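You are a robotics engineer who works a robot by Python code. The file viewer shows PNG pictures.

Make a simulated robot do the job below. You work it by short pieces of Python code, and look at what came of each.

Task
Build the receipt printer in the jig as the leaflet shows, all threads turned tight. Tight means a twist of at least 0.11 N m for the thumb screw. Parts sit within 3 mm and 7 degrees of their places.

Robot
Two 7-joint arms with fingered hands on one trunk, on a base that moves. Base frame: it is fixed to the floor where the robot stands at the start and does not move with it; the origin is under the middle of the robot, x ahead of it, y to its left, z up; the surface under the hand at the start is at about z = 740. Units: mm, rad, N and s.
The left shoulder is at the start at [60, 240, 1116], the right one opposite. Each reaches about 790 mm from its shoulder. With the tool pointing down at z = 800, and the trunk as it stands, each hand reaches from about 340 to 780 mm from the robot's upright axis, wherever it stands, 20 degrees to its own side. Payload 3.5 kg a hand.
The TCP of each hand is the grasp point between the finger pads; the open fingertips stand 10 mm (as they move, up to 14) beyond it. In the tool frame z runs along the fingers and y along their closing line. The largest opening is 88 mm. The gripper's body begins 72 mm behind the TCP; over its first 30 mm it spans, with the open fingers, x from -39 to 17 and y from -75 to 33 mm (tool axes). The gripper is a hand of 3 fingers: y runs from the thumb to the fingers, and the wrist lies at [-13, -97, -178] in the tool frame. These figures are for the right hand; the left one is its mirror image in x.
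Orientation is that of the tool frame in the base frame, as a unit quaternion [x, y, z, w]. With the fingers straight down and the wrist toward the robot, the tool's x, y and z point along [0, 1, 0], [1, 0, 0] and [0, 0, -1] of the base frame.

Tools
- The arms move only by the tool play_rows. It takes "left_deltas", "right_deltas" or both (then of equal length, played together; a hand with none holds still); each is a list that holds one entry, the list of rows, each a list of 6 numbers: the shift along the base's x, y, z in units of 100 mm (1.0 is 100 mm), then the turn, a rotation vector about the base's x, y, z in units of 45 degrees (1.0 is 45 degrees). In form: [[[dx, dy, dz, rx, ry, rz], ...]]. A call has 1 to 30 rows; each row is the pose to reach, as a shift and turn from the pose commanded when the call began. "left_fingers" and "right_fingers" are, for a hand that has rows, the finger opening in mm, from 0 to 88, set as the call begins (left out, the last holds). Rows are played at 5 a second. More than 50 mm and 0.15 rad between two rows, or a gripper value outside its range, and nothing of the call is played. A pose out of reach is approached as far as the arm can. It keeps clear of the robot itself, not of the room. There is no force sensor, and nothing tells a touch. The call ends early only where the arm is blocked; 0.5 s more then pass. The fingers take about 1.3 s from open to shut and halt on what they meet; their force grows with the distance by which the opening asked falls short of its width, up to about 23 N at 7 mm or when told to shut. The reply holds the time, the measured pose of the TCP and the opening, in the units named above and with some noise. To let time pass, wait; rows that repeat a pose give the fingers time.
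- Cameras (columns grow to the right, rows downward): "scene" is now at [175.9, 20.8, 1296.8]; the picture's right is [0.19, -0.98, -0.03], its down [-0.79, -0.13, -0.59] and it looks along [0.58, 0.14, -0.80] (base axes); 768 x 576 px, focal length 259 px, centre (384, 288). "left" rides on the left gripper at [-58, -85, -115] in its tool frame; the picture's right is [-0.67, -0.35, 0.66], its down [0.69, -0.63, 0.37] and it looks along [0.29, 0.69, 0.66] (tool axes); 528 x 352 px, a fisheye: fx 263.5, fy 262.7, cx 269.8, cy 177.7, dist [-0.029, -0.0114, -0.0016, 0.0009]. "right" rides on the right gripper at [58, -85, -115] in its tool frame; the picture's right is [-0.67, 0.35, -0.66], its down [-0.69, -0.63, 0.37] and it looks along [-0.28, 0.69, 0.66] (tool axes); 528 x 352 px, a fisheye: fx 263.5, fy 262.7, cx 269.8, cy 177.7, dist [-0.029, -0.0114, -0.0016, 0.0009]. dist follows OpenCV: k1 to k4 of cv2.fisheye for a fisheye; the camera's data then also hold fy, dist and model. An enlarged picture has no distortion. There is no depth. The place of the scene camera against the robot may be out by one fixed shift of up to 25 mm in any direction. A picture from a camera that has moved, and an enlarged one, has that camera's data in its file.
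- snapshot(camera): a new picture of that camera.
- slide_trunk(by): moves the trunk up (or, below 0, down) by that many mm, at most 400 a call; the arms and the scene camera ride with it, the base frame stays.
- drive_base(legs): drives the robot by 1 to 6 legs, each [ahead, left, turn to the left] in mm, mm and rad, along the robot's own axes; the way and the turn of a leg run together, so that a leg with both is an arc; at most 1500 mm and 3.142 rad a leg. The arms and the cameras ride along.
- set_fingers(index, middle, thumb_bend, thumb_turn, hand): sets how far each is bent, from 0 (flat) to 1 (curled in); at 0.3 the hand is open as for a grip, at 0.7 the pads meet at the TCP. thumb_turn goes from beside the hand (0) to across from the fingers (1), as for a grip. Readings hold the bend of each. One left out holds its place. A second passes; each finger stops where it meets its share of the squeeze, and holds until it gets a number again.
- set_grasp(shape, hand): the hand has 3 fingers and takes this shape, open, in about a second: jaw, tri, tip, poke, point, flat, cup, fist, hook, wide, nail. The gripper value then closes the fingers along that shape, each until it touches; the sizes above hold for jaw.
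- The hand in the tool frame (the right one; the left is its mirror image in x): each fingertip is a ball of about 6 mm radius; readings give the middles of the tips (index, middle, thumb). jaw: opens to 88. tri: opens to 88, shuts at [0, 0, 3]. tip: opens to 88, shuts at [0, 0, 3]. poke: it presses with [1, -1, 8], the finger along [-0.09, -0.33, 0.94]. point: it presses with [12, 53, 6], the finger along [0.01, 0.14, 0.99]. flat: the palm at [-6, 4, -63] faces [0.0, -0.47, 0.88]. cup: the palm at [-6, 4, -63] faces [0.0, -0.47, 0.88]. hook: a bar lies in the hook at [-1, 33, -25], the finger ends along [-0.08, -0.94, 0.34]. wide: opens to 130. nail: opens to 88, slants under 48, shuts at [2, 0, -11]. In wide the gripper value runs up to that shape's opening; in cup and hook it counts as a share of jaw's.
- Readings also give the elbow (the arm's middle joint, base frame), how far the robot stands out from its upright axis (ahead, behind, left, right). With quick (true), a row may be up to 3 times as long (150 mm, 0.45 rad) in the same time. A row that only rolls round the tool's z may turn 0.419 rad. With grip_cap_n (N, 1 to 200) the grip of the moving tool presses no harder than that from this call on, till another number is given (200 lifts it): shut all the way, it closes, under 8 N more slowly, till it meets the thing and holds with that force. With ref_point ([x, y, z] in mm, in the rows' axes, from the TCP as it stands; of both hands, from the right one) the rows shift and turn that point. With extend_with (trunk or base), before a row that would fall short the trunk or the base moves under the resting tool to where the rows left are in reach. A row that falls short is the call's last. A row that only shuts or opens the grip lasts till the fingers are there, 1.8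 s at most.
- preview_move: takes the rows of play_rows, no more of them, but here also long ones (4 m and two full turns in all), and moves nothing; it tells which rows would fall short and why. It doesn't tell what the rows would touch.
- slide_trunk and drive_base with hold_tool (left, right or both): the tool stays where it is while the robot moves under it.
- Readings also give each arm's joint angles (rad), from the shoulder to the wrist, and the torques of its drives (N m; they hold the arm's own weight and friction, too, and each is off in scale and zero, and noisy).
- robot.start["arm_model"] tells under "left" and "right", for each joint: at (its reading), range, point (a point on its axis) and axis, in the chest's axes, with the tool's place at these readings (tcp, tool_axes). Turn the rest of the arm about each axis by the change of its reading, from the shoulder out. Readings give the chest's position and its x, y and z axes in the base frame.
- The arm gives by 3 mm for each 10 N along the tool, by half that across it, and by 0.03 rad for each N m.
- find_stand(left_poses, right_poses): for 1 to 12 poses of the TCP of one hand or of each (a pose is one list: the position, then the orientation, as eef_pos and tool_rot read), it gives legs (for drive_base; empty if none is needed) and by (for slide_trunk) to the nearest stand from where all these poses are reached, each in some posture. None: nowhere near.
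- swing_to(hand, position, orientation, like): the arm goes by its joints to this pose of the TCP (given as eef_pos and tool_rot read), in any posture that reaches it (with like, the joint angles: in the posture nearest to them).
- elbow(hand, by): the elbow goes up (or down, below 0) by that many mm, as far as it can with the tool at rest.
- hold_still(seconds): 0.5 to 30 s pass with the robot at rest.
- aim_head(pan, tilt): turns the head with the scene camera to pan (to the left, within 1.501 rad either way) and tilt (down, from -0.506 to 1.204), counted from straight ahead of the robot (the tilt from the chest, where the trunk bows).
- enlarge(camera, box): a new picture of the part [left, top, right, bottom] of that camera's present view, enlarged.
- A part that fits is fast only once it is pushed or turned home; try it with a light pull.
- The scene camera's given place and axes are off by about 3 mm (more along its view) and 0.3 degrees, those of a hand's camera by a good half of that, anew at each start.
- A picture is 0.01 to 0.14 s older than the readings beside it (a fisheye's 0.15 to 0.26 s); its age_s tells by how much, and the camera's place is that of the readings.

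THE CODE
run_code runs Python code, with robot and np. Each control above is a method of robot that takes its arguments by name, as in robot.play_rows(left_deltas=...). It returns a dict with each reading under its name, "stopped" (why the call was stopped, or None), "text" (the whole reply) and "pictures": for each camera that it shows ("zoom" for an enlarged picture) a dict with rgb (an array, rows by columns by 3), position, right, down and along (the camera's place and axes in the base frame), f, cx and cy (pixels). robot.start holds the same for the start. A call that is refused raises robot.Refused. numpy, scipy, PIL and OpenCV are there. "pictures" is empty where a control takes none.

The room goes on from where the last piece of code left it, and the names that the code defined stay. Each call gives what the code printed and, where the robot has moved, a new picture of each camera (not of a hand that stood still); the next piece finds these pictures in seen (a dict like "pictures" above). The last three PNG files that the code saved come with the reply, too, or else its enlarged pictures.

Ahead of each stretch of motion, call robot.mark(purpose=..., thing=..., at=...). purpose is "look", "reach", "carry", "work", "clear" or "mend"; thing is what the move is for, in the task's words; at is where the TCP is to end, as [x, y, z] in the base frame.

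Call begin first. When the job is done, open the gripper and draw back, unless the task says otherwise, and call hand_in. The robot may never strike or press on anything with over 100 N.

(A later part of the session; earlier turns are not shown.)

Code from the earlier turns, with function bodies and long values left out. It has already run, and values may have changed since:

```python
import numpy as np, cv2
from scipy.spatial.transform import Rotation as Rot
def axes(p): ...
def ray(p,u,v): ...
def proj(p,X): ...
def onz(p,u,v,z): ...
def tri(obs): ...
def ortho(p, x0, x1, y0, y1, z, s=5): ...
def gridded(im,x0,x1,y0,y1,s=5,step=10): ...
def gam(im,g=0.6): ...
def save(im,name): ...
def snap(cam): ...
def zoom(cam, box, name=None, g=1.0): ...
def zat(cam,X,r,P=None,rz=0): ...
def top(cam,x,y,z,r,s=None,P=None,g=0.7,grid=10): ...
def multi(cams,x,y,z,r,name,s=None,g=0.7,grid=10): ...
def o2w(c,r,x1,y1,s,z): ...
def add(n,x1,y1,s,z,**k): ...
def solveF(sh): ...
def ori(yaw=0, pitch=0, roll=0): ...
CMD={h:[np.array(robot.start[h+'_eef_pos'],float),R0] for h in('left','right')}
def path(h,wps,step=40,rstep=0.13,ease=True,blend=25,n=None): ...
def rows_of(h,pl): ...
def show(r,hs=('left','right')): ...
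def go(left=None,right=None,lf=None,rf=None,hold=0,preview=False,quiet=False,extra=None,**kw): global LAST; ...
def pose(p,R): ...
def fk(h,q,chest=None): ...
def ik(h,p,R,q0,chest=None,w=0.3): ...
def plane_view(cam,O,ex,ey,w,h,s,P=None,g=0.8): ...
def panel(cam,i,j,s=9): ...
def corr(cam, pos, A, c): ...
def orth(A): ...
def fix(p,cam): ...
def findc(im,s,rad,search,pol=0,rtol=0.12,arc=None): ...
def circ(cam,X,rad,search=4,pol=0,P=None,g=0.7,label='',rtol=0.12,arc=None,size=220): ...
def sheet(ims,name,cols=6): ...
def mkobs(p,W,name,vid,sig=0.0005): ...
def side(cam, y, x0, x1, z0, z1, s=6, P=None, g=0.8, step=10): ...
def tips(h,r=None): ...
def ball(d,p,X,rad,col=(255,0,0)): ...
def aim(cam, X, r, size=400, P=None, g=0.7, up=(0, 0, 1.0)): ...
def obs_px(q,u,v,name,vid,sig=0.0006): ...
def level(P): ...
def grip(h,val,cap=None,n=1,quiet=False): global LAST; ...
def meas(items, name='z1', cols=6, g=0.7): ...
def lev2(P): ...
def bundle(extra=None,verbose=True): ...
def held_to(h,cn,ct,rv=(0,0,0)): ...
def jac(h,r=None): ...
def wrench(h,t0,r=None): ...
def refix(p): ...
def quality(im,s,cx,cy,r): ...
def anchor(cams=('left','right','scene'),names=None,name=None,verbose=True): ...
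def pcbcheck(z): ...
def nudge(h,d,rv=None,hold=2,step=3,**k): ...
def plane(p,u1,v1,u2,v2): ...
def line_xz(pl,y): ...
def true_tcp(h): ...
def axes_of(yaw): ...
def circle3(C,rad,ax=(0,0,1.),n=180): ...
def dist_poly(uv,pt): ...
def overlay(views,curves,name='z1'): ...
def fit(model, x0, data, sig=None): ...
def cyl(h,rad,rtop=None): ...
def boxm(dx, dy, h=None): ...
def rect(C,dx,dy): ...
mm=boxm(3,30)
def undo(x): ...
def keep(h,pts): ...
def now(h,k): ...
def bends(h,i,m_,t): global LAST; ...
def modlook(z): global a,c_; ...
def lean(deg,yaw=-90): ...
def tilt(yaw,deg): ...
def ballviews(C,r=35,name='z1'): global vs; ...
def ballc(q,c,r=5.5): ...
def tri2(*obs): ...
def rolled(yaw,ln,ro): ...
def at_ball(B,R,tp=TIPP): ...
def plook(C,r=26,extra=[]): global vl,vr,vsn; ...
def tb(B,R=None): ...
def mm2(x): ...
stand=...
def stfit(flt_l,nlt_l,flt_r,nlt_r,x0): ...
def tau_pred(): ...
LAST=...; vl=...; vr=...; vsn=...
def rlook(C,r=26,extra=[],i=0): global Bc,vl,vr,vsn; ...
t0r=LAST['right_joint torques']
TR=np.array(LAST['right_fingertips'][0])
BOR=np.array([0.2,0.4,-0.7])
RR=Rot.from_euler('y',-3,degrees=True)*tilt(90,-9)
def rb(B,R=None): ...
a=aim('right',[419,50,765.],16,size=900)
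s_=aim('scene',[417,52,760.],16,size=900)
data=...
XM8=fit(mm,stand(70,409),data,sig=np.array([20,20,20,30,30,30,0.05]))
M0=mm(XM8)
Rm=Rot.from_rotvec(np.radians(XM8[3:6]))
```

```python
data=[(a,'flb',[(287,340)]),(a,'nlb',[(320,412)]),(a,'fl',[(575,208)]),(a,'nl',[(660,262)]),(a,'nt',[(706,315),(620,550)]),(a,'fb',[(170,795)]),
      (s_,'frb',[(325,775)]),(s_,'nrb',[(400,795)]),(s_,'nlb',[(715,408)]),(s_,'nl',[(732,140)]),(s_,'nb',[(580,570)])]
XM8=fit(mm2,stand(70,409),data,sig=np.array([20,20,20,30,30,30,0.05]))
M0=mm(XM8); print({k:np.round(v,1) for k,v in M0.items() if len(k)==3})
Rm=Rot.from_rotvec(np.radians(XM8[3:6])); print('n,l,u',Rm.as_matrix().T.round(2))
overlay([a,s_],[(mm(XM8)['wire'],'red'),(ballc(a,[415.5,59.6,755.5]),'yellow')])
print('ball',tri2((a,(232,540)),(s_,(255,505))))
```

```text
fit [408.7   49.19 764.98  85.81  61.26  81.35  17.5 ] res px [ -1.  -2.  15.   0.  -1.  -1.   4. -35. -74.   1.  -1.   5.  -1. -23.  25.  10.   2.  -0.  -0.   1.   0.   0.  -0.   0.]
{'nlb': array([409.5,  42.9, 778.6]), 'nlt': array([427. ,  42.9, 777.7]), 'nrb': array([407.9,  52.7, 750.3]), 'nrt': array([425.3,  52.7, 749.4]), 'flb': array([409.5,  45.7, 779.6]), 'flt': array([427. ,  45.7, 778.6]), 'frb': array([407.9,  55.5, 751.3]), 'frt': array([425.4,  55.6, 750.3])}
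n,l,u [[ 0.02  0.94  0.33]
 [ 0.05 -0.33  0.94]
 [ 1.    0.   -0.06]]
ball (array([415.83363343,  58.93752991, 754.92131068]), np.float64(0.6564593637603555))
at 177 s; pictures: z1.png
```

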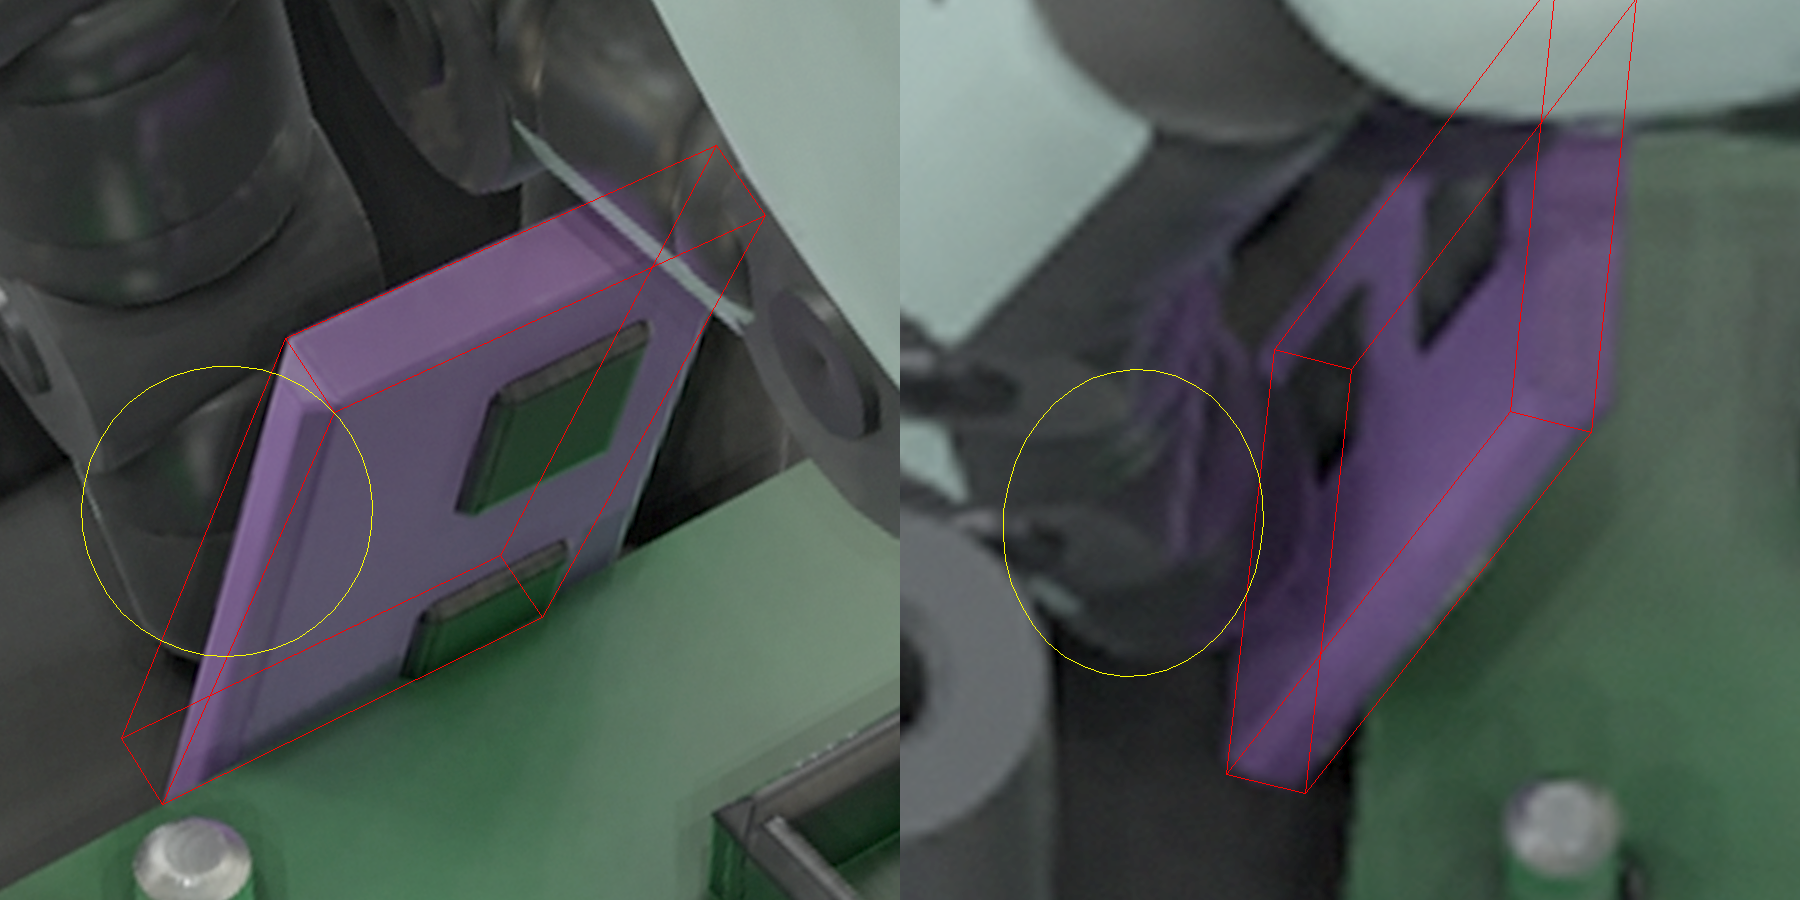

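```python
print('nlb',tri2((a,(305,402)),(s_,(712,408))))
print('flb',tri2((a,(287,342)),(s_,(635,392))))
def onplane(q,uv,ax,val):
    d=q['along']+q['right']*(uv[0]-q['cx'])/q['f']+q['down']*(uv[1]-q['cy'])/q['f']; return q['position']+d*(val-q['position'][ax])/d[ax]
print('edge contact bottom side',onplane(a,(205,778),2,753.1),'top side',onplane(a,(618,560),2,753.1), onplane(s_,(470,705),2,753.1))
for z in (745.2,747,749): print(onplane(s_,(400,795),2,z))
```

```text
nlb (array([408.60625327,  42.18896445, 780.85991636]), np.float64(0.7322563919534814))
flb (array([409.44981427,  44.88932565, 780.54199228]), np.float64(0.4246337944050055))
edge contact bottom side [408.6586286   50.85724416 753.1       ] top side [427.42393171  50.80242362 753.1       ] [410.30767392  50.59692816 753.1       ]
[410.17239704  53.11438225 745.2       ]
[409.34371505  53.02675404 747.        ]
[408.42295729  52.92938936 749.        ]
at 177 s; pictures: none, as the robot has not moved
```

```python
LAST=robot.hold_still(seconds=0.5); print(LAST['right_fingertips'],LAST['right_opening'],LAST['right_bend'],LAST['right_joint torques'],t0r)
anchor(('left','right','scene'))
a=aim('right',[419,50,765.],16,size=900); s_=aim('scene',[417,52,760.],16,size=900)
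overlay([a,s_],[(mm(stand(75,410))['wire'],'red')])
```

```text
[[0.3, 39.3, 2.3], [-7.7, -2.7, -39.3], [0.1, -40.2, 3.2]] 68.9 [0.39, 0.93, 0.38, 1.0] [13.87, 4.17, 2.75, -1.8, -0.01, 0.05, -0.2] [13.89, 5.56, 2.48, -2.4, -0.04, -0.01, -0.24]
left anchors ['white', 'blue'] corr [ 0.61 -1.24 -2.12] [ 0.2  1.1 -0.9] res [0.05 0.08]
right anchors ['postL', 'postR', 'nailFL', 'blue', 'screwA'] corr [-0.65 -0.98  1.12] [1.  0.1 1.1] res [0.14 0.08 0.06 0.17 0.09]
scene anchors ['postL', 'nailFL', 'nailFR', 'white', 'blue', 'screwA', 'screwB'] corr [-0.14  0.02 -0.03] [-0.1  0.1  0.1] res [0.08 0.01 0.07 0.01 0.07 0.03 0.04]
at 178 s; pictures: scene, right, z1.png
```

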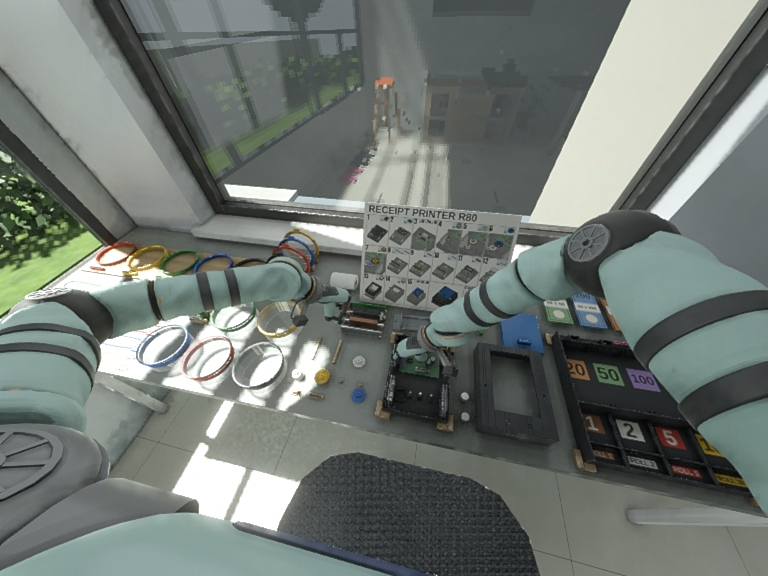

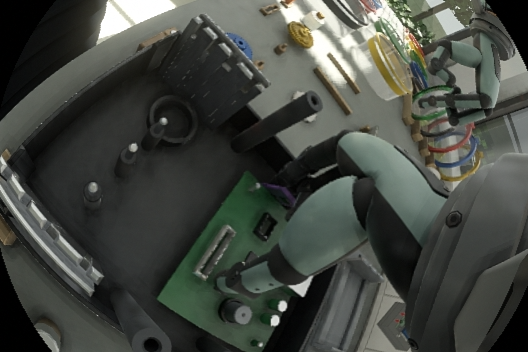

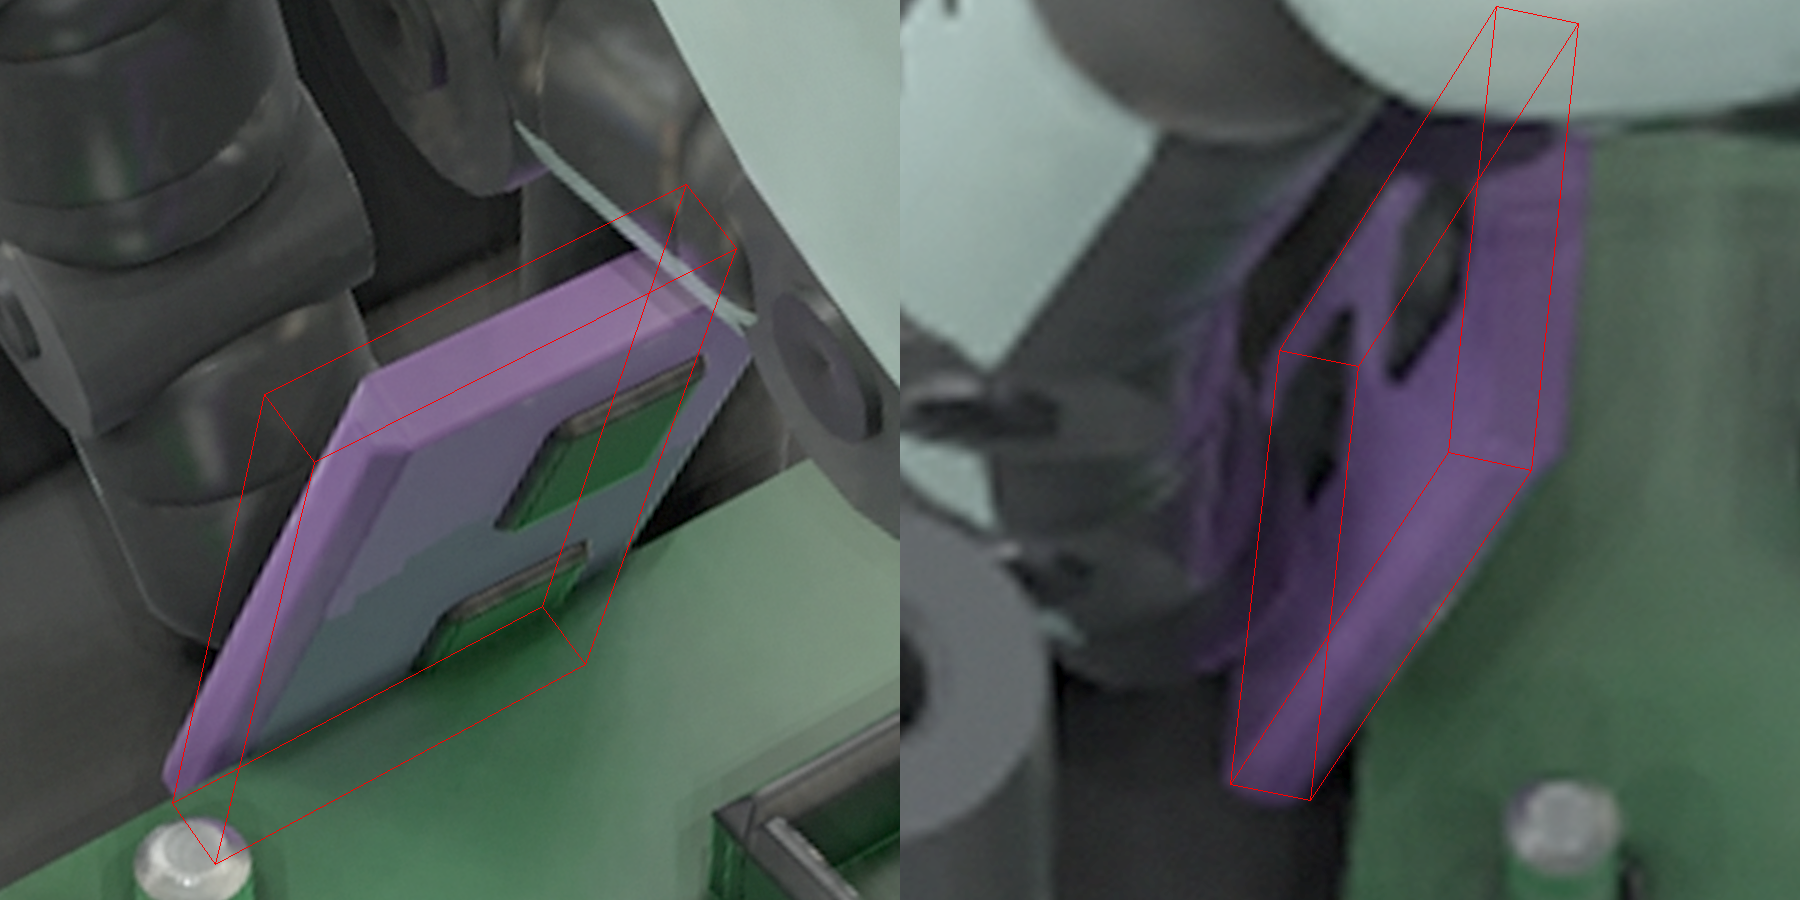

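```python
robot.mark(purpose="mend",thing="purple module",at=list((CMD['right'][0]+[0,1.2,-1.3]).round()))
r=go(right=[(CMD['right'][0]+[0,1.2,0],None),(CMD['right'][0]+[0,1.2,-1.3],None)],step=0.7,blend=0,ease=False,hold=4)
print(r['right_joint torques'],r['right_bend'])
def stlook(th=(75,90)):
    global a,s_
    anchor(('right','scene'),verbose=False)
    a=aim('right',[419,50,763.],17,size=850); s_=aim('scene',[417,52,760.],17,size=850)
    overlay([a,s_],[(mm(stand(t,409.8))['wire'],c) for t,c in zip(th,('red','cyan'))])
stlook()
```

```text
right t 179.8 pos [415.9  22.3 764.3] err [0.8 0.2 1.6] rot err [0.17 0.01 0.01] open 68.4 tips [[0.2, 38.5, 2.3], [-7.7, -2.7, -39.3], [0.1, -40.2, 3.2]]
[13.72, 4.17, 2.52, -1.85, -0.08, 0.22, -0.21] [0.39, 0.93, 0.38, 1.0]
at 180 s; pictures: scene, z1.png
```

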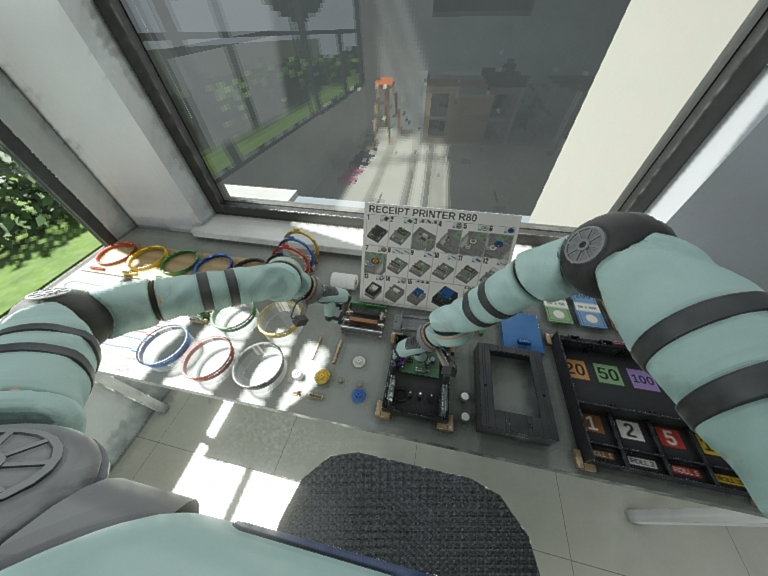

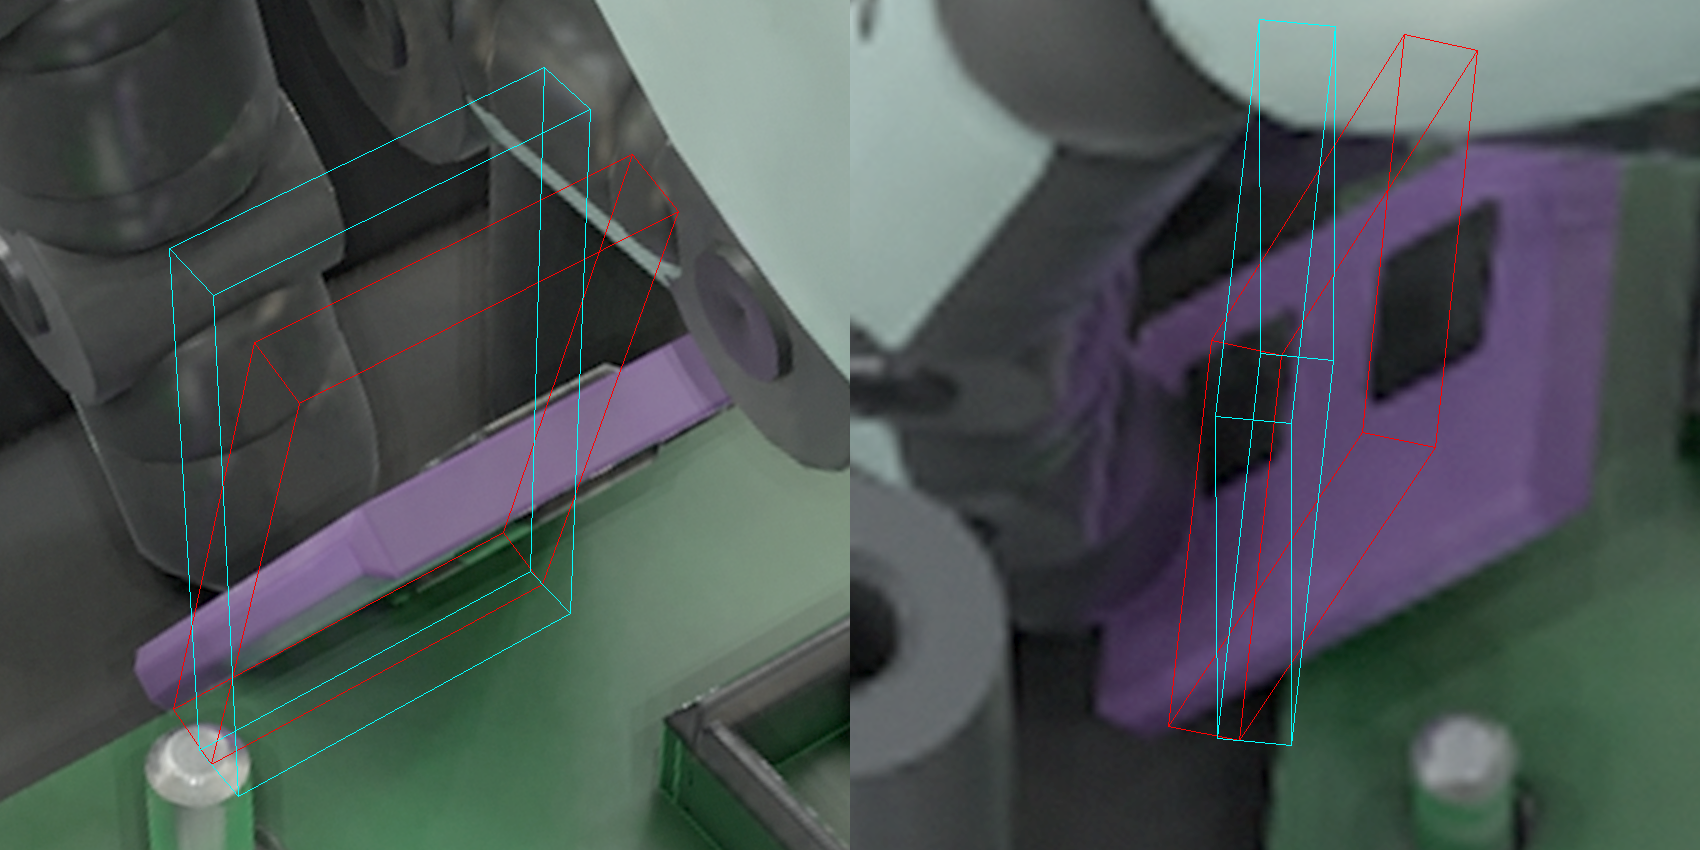

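```python
print('ball',tri2((a,(247,462)),(s_,(205,497))))
print('disc',tri2((a,(22,285)),(s_,(118,528))))
print('B',tri2((a,(385,578)),(s_,(738,505))))
print(true_tcp('right'),CMD['right'][0],[ (k,snap(k).get('age_s')) for k in ('right','scene')])
a0=a['rgb']
LAST=robot.hold_still(seconds=0.5); print(LAST['right_fingertips'],LAST['right_opening'],LAST['right_bend'],LAST['right_eef_pos'])
stlook((50,90))
print(true_tcp('right'))
save(np.hstack([a0,a['rgb']]),'z2')
```

```text
ball (array([417.06799395,  60.89250242, 752.04502304]), np.float64(0.31627995454456936))
disc (array([408.49285494,  63.31335072, 766.01842973]), np.float64(0.10426430826605121))
B (array([409.49428535,  38.90750844, 770.49567899]), np.float64(0.15116548722804504))
[414.92702149  22.9572789  764.53312354] [415.13745936  22.10714025 762.74438927] [('right', 0.24), ('scene', 0.031)]
[[0.2, 38.5, 2.3], [-7.7, -2.7, -39.3], [0.1, -40.2, 3.2]] 68.4 [0.39, 0.93, 0.38, 1.0] [415.9, 22.3, 764.3]
[414.9299658   22.93530218 764.56191396]
at 180 s; pictures: scene, z1.png, z2.png
```

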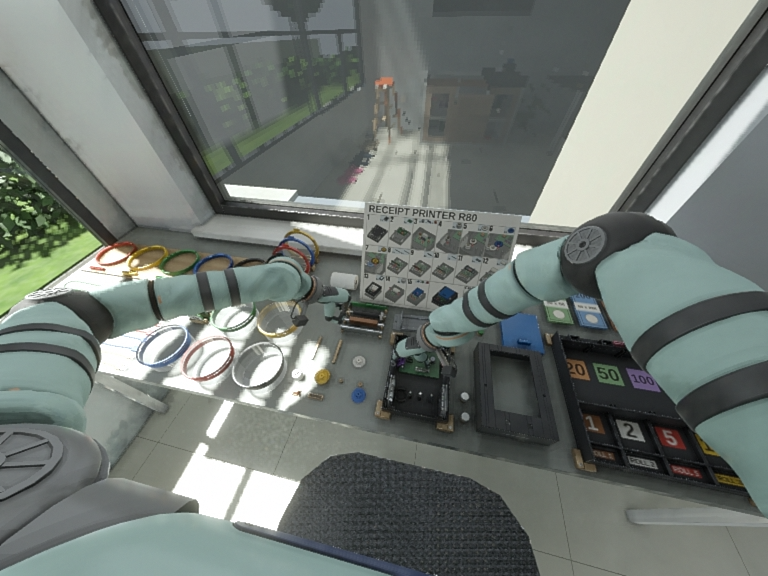

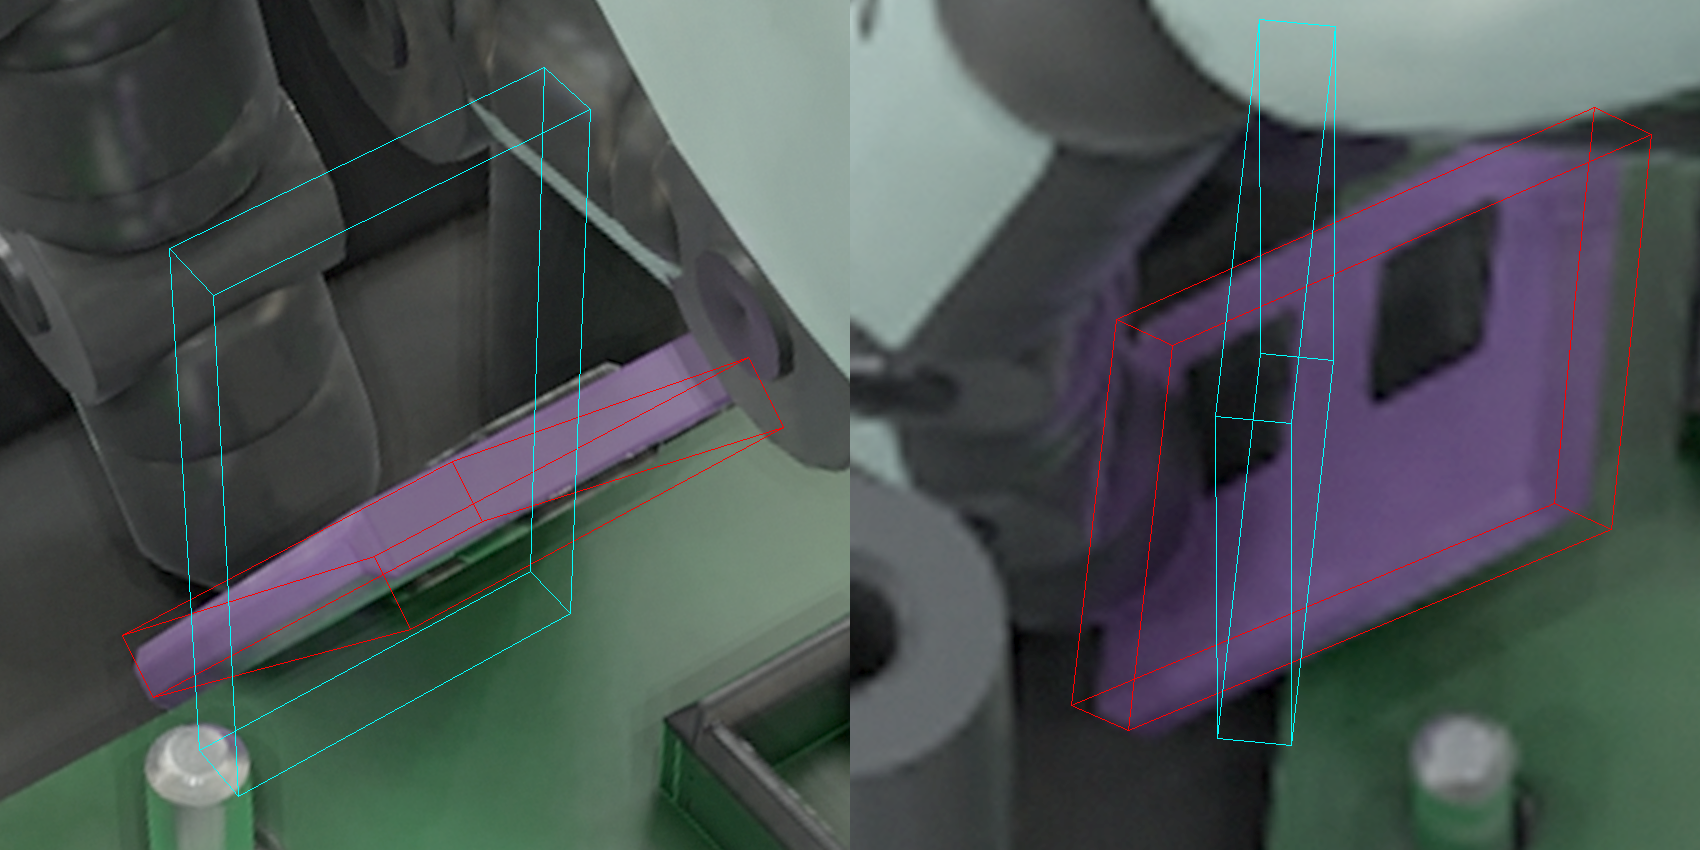

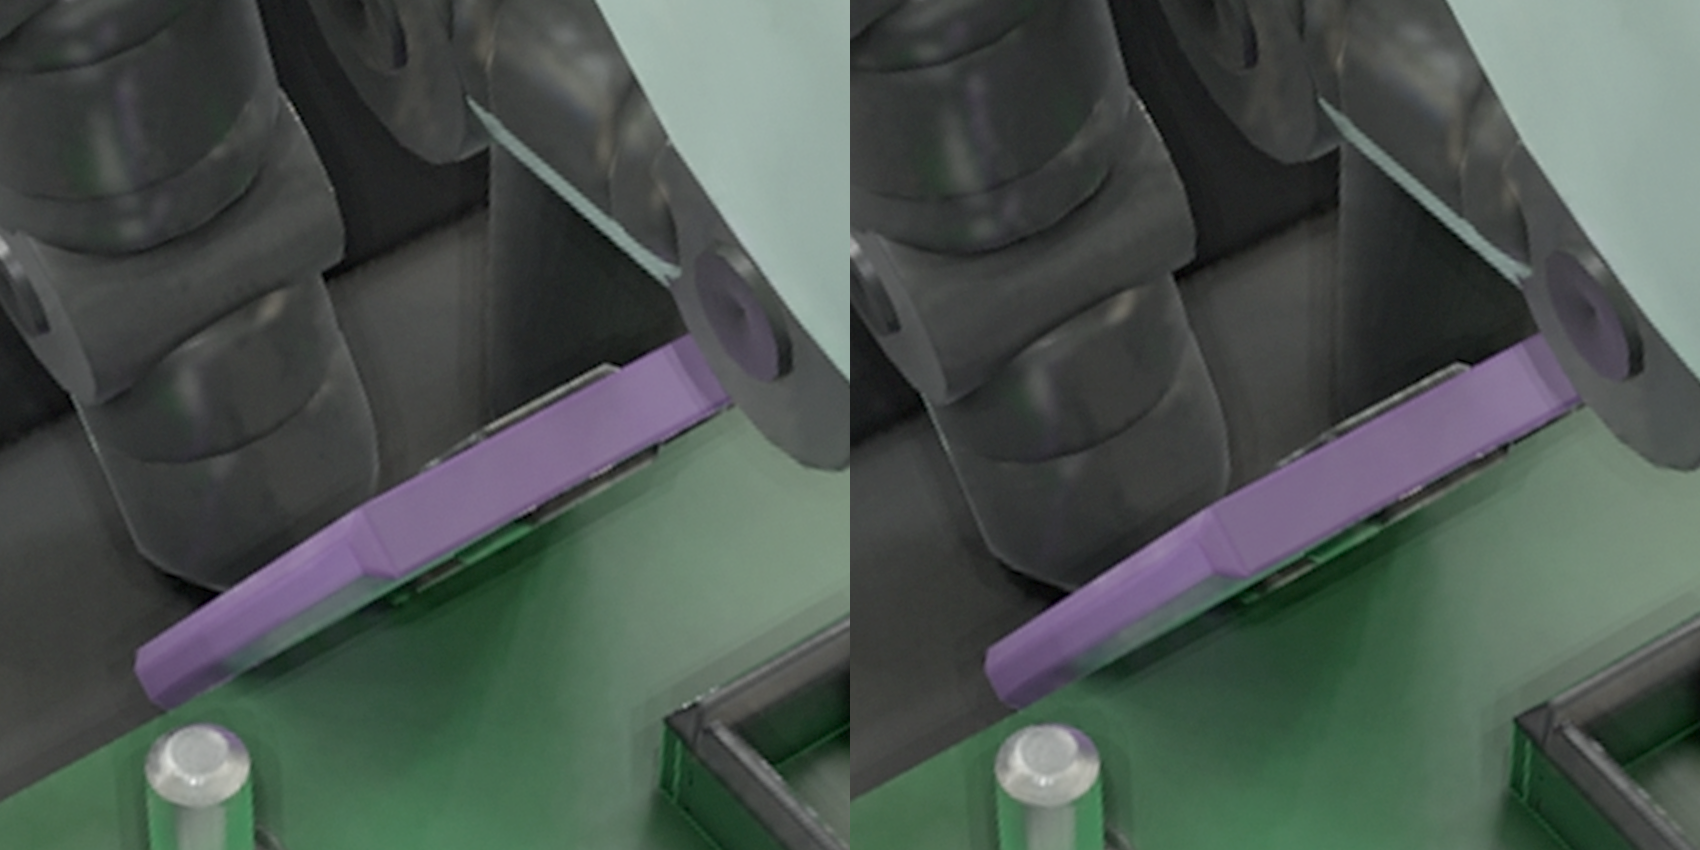

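```python
r=go(right=[(CMD['right'][0]+[0,-0.4,0.9],None),(CMD['right'][0]+[0,-1.8,1.0],None)],step=0.55,blend=0,ease=False,hold=4)
print(r['right_joint torques'],r['right_bend'])
stlook((75,90)); print(true_tcp('right'))
```

```text
right t 182.2 pos [417.1  20.  763.6] err [ 2.  -0.3 -0.1] rot err [0.05 0.01 0.01] open 68.4 tips [[0.7, 39.4, 3.1], [-7.7, -2.7, -39.3], [0.1, -40.2, 3.2]]
[14.21, 4.61, 3.1, -2.06, -0.08, 0.06, -0.23] [0.39, 0.93, 0.38, 1.0]
[417.03979985  21.47438824 762.56945795]
at 182 s; pictures: scene, z1.png
```

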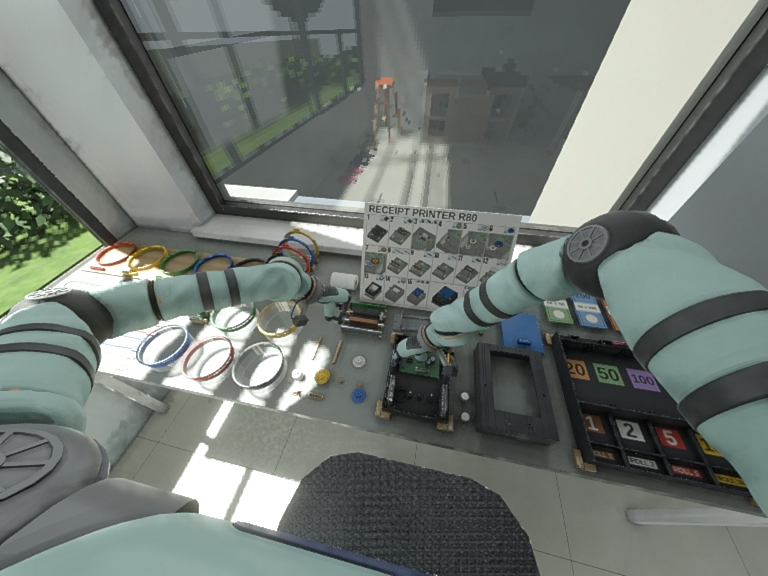

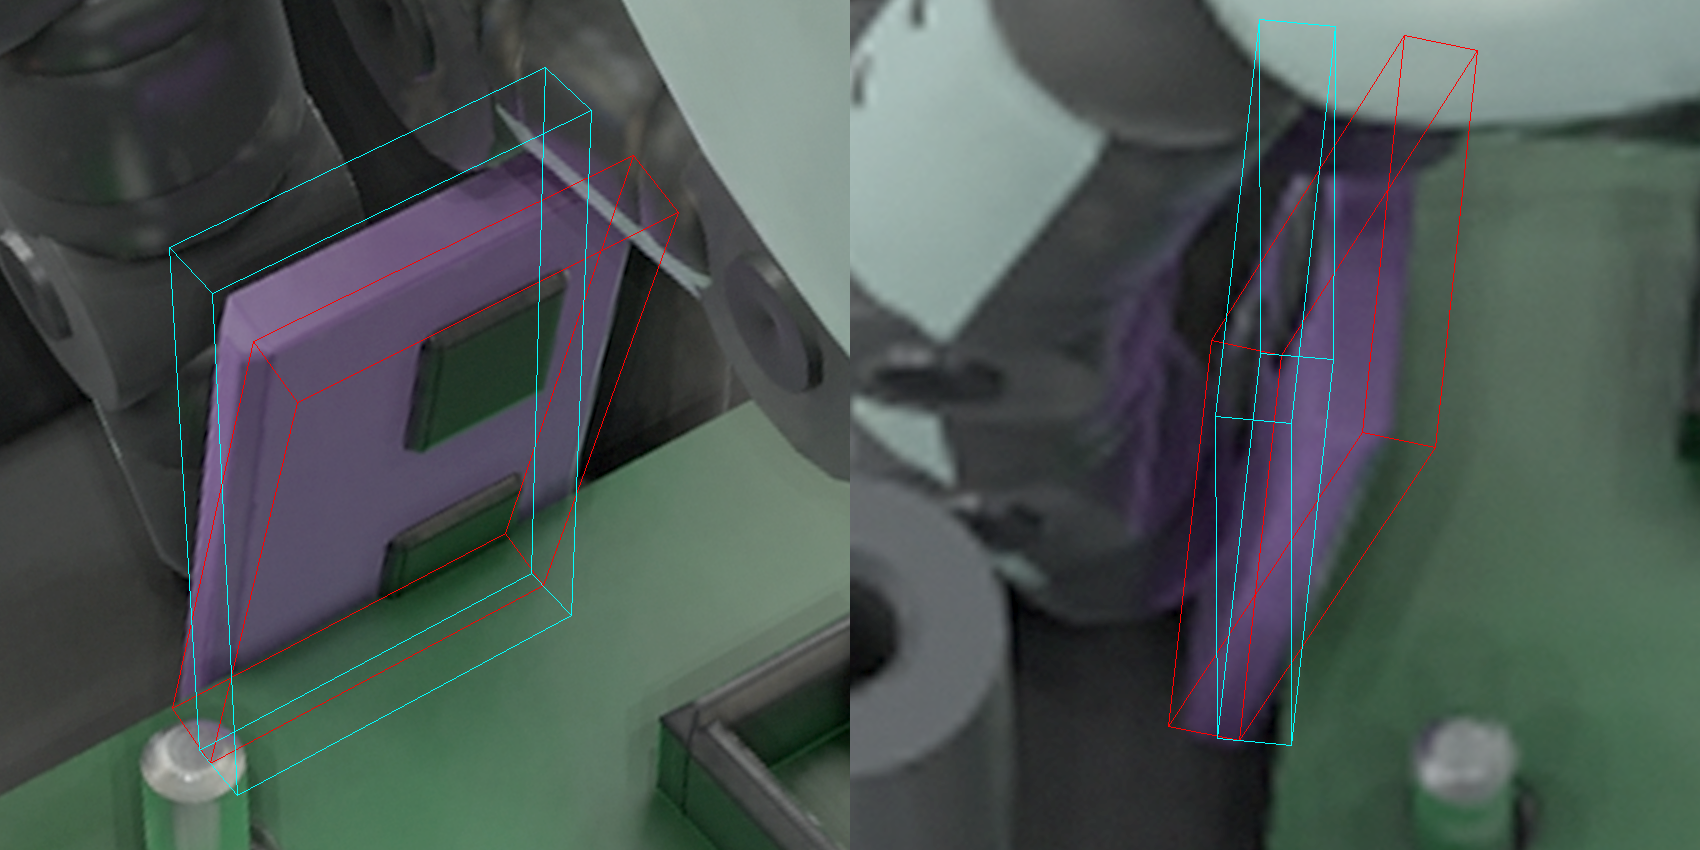

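```python
r=go(right=[(CMD['right'][0]+[0,-0.6,0],None)],step=0.3,ease=False,hold=4)
print(r['right_joint torques'],r['right_bend'])
stlook((85,90))
```

```text
right t 183.5 pos [417.2  19.6 764.2] err [ 2.1 -0.1  0.5] rot err [0.05 0.01 0.01] open 68.5 tips [[0.7, 39.4, 3.1], [-7.7, -2.7, -39.3], [0.1, -40.2, 3.2]]
[13.9, 4.42, 3.02, -1.9, -0.13, 0.11, -0.21] [0.39, 0.93, 0.38, 1.0]
at 184 s; pictures: scene, z1.png
```

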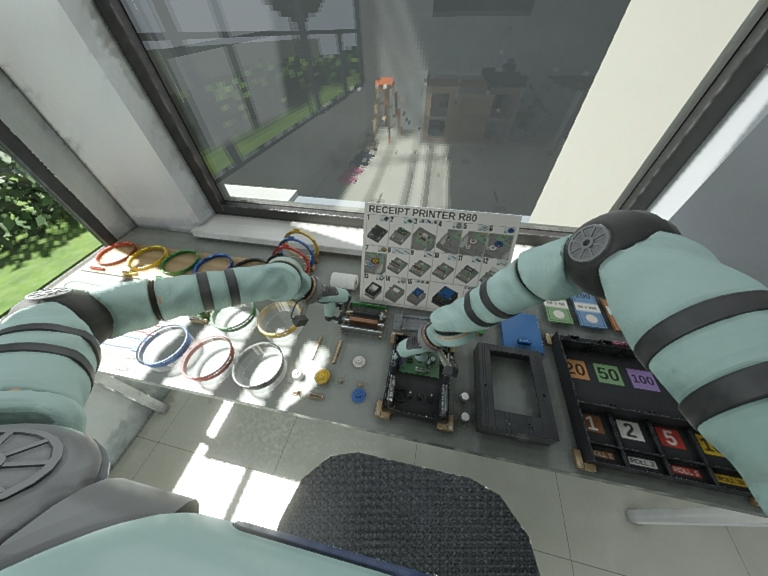

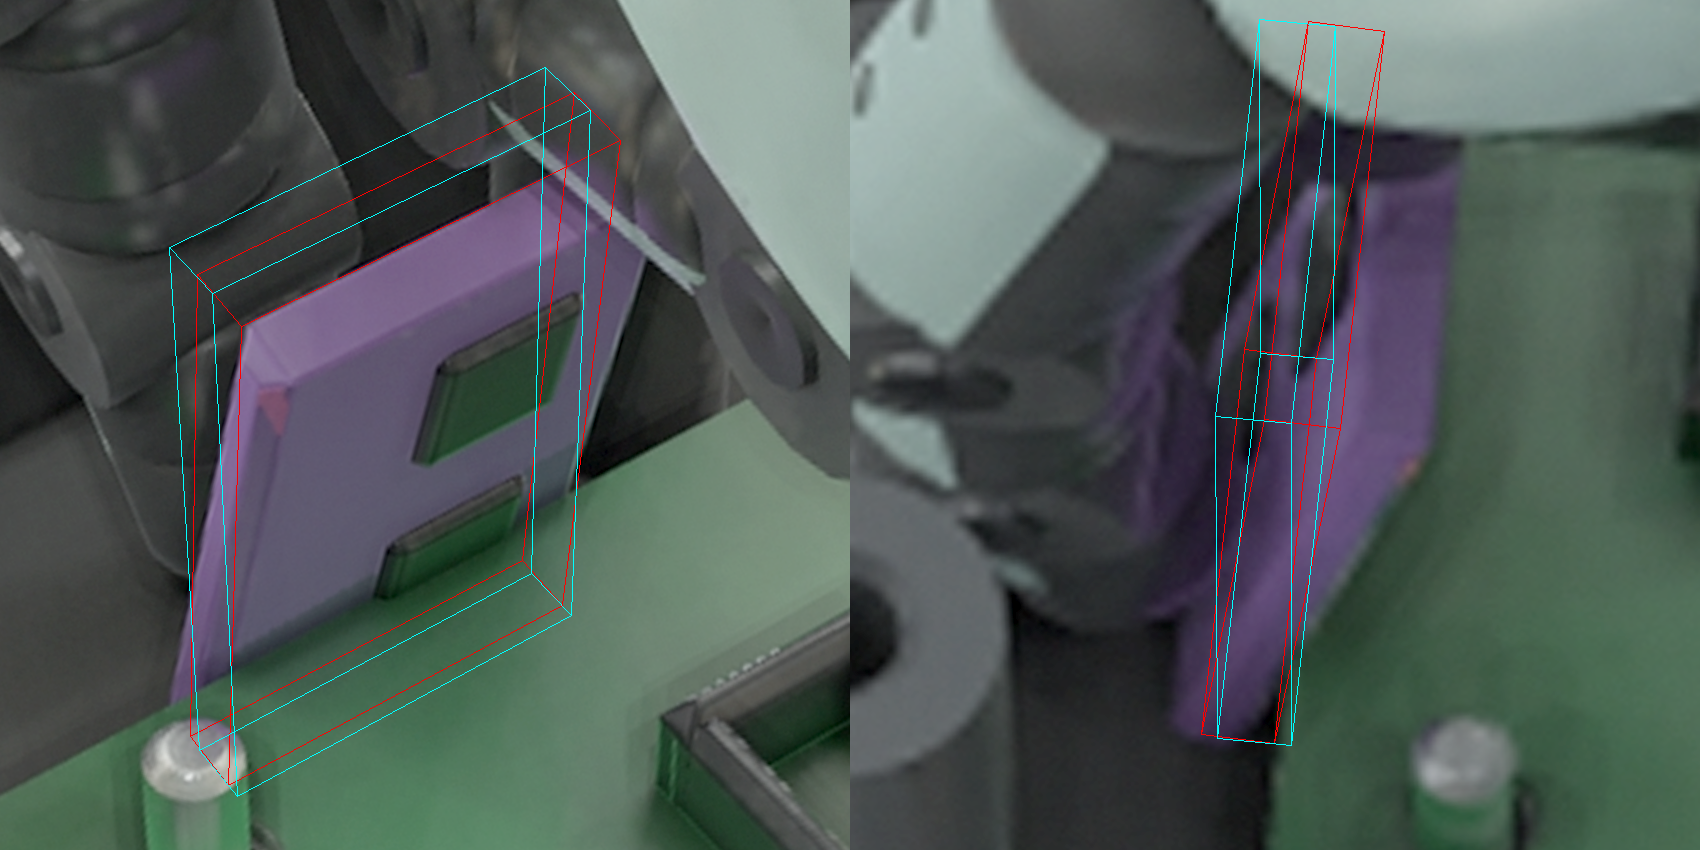

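```python
r=go(right=[(CMD['right'][0]+[0,-1.3,-0.2],None)],step=0.5,ease=False,hold=4)
print(r['right_joint torques'],r['right_bend'])
stlook((85,90)); print(true_tcp('right'))
```

```text
right t 185.4 pos [417.5  19.1 764.1] err [2.4 0.7 0.6] rot err [0.05 0.01 0.01] open 67.8 tips [[0.7, 38.4, 3.3], [-7.7, -2.7, -39.3], [0.1, -40.2, 3.2]]
[13.28, 4.93, 2.96, -1.94, -0.17, 0.19, -0.21] [0.39, 0.93, 0.38, 1.0]
[417.1835304   19.1944439  762.96651544]
at 186 s; pictures: scene, z1.png
```

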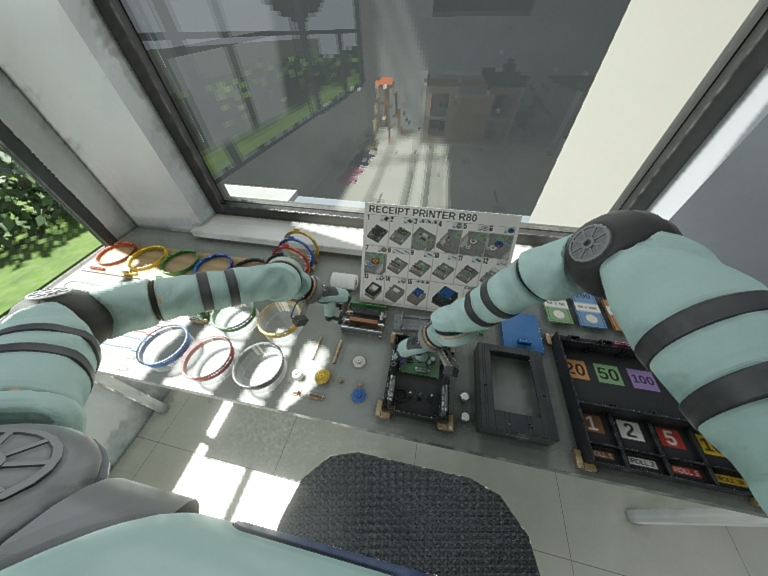

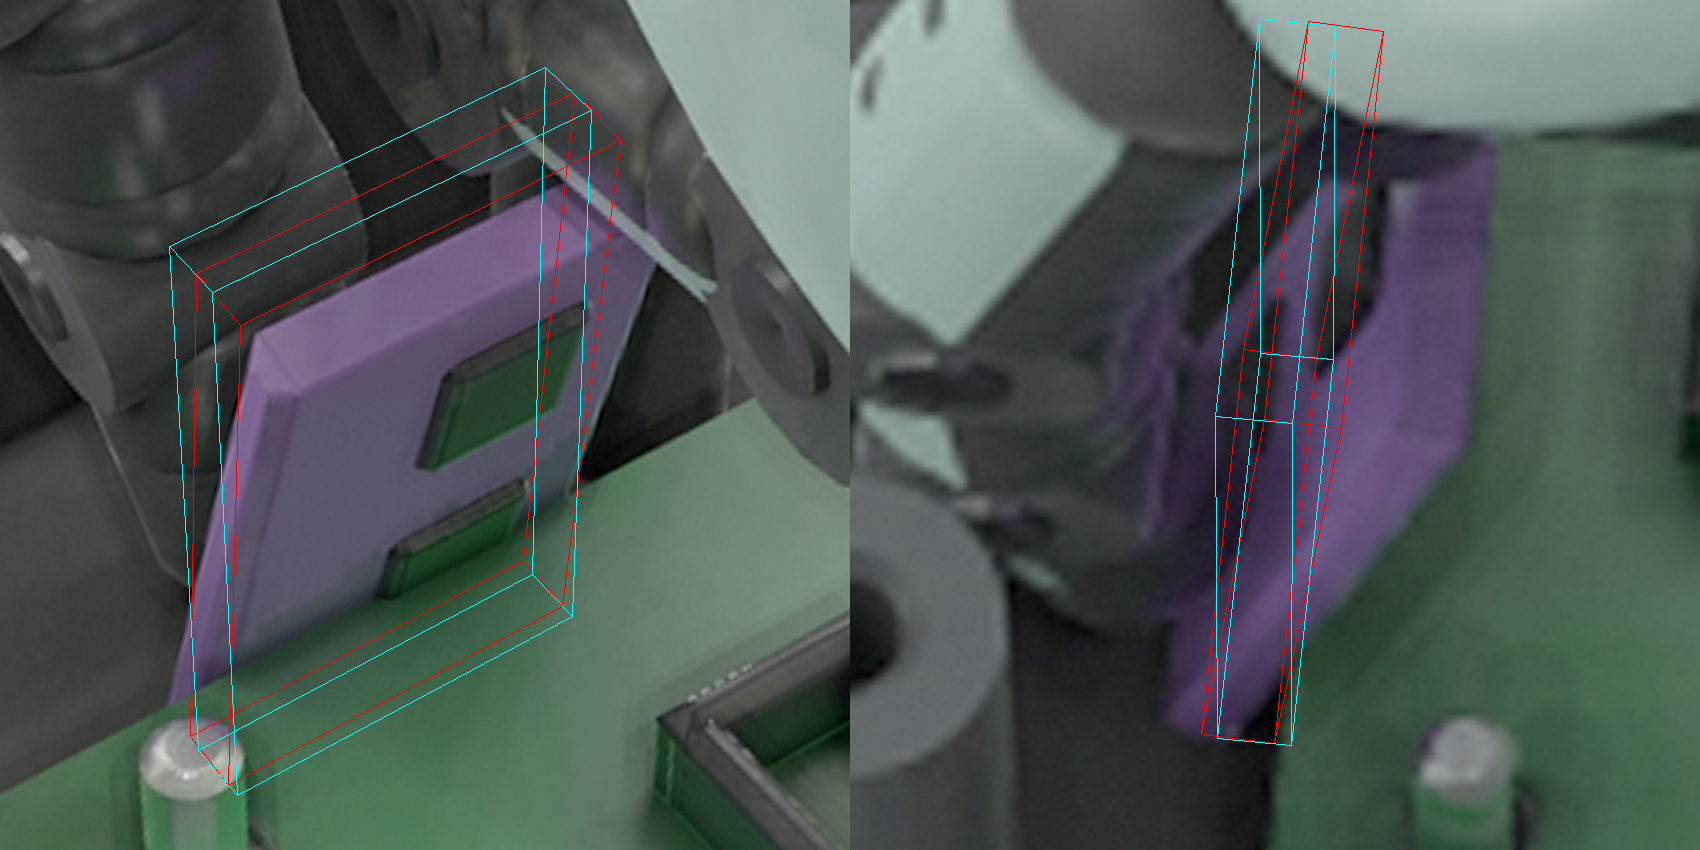

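```python
print('PIP plate low',tri2((a,(478,175)),(s_,(555,178))))
print('PIP disc',tri2((a,(405,35)),(s_,(555,120))))
print('B',tri2((a,(280,398)),(s_,(612,452))))
print('B back',tri2((a,(253,333)),(s_,(545,440))))
print('DIP disc', onplane(a,(785,325),0,418.5))
print('index hub', tri2((a,(30,290)),(s_,(175,522))))
for x in (417,419,421): print(onplane(a,(478,175),0,x), onplane(a,(505,115),0,x), onplane(a,(712,298),0,x))
b=aim('right',[423,48,778.],10,size=850); c_=aim('left',[423,48,778.],12,size=850)
save(np.hstack([b['rgb'],c_['rgb']]),'z1')
```

```text
PIP plate low (array([419.25287908,  47.07055904, 778.75021749]), np.float64(0.12432024680698815))
PIP disc (array([416.61305364,  47.02383833, 787.54875926]), np.float64(0.5345424877282289))
B (array([408.52047665,  43.84903395, 776.24639834]), np.float64(0.16472941102280858))
B back (array([408.80147867,  46.46052201, 776.94786989]), np.float64(0.15804317914754926))
DIP disc [418.5         28.33931657 786.95881507]
index hub (array([407.73372409,  60.96810505, 768.14798838]), np.float64(0.11914912351036198))
[417.          43.77785877 782.62553423] [417.          42.21198536 786.71691616] [417.          30.39593322 787.39439069]
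[419.          46.55070156 779.39231586] [419.          44.93783951 783.60647176] [419.          32.76721192 784.3042759 ]
[421.          49.32354435 776.15909748] [421.          47.66369366 780.49602735] [421.          35.13849062 781.21416111]
at 186 s; pictures: z1.png
```

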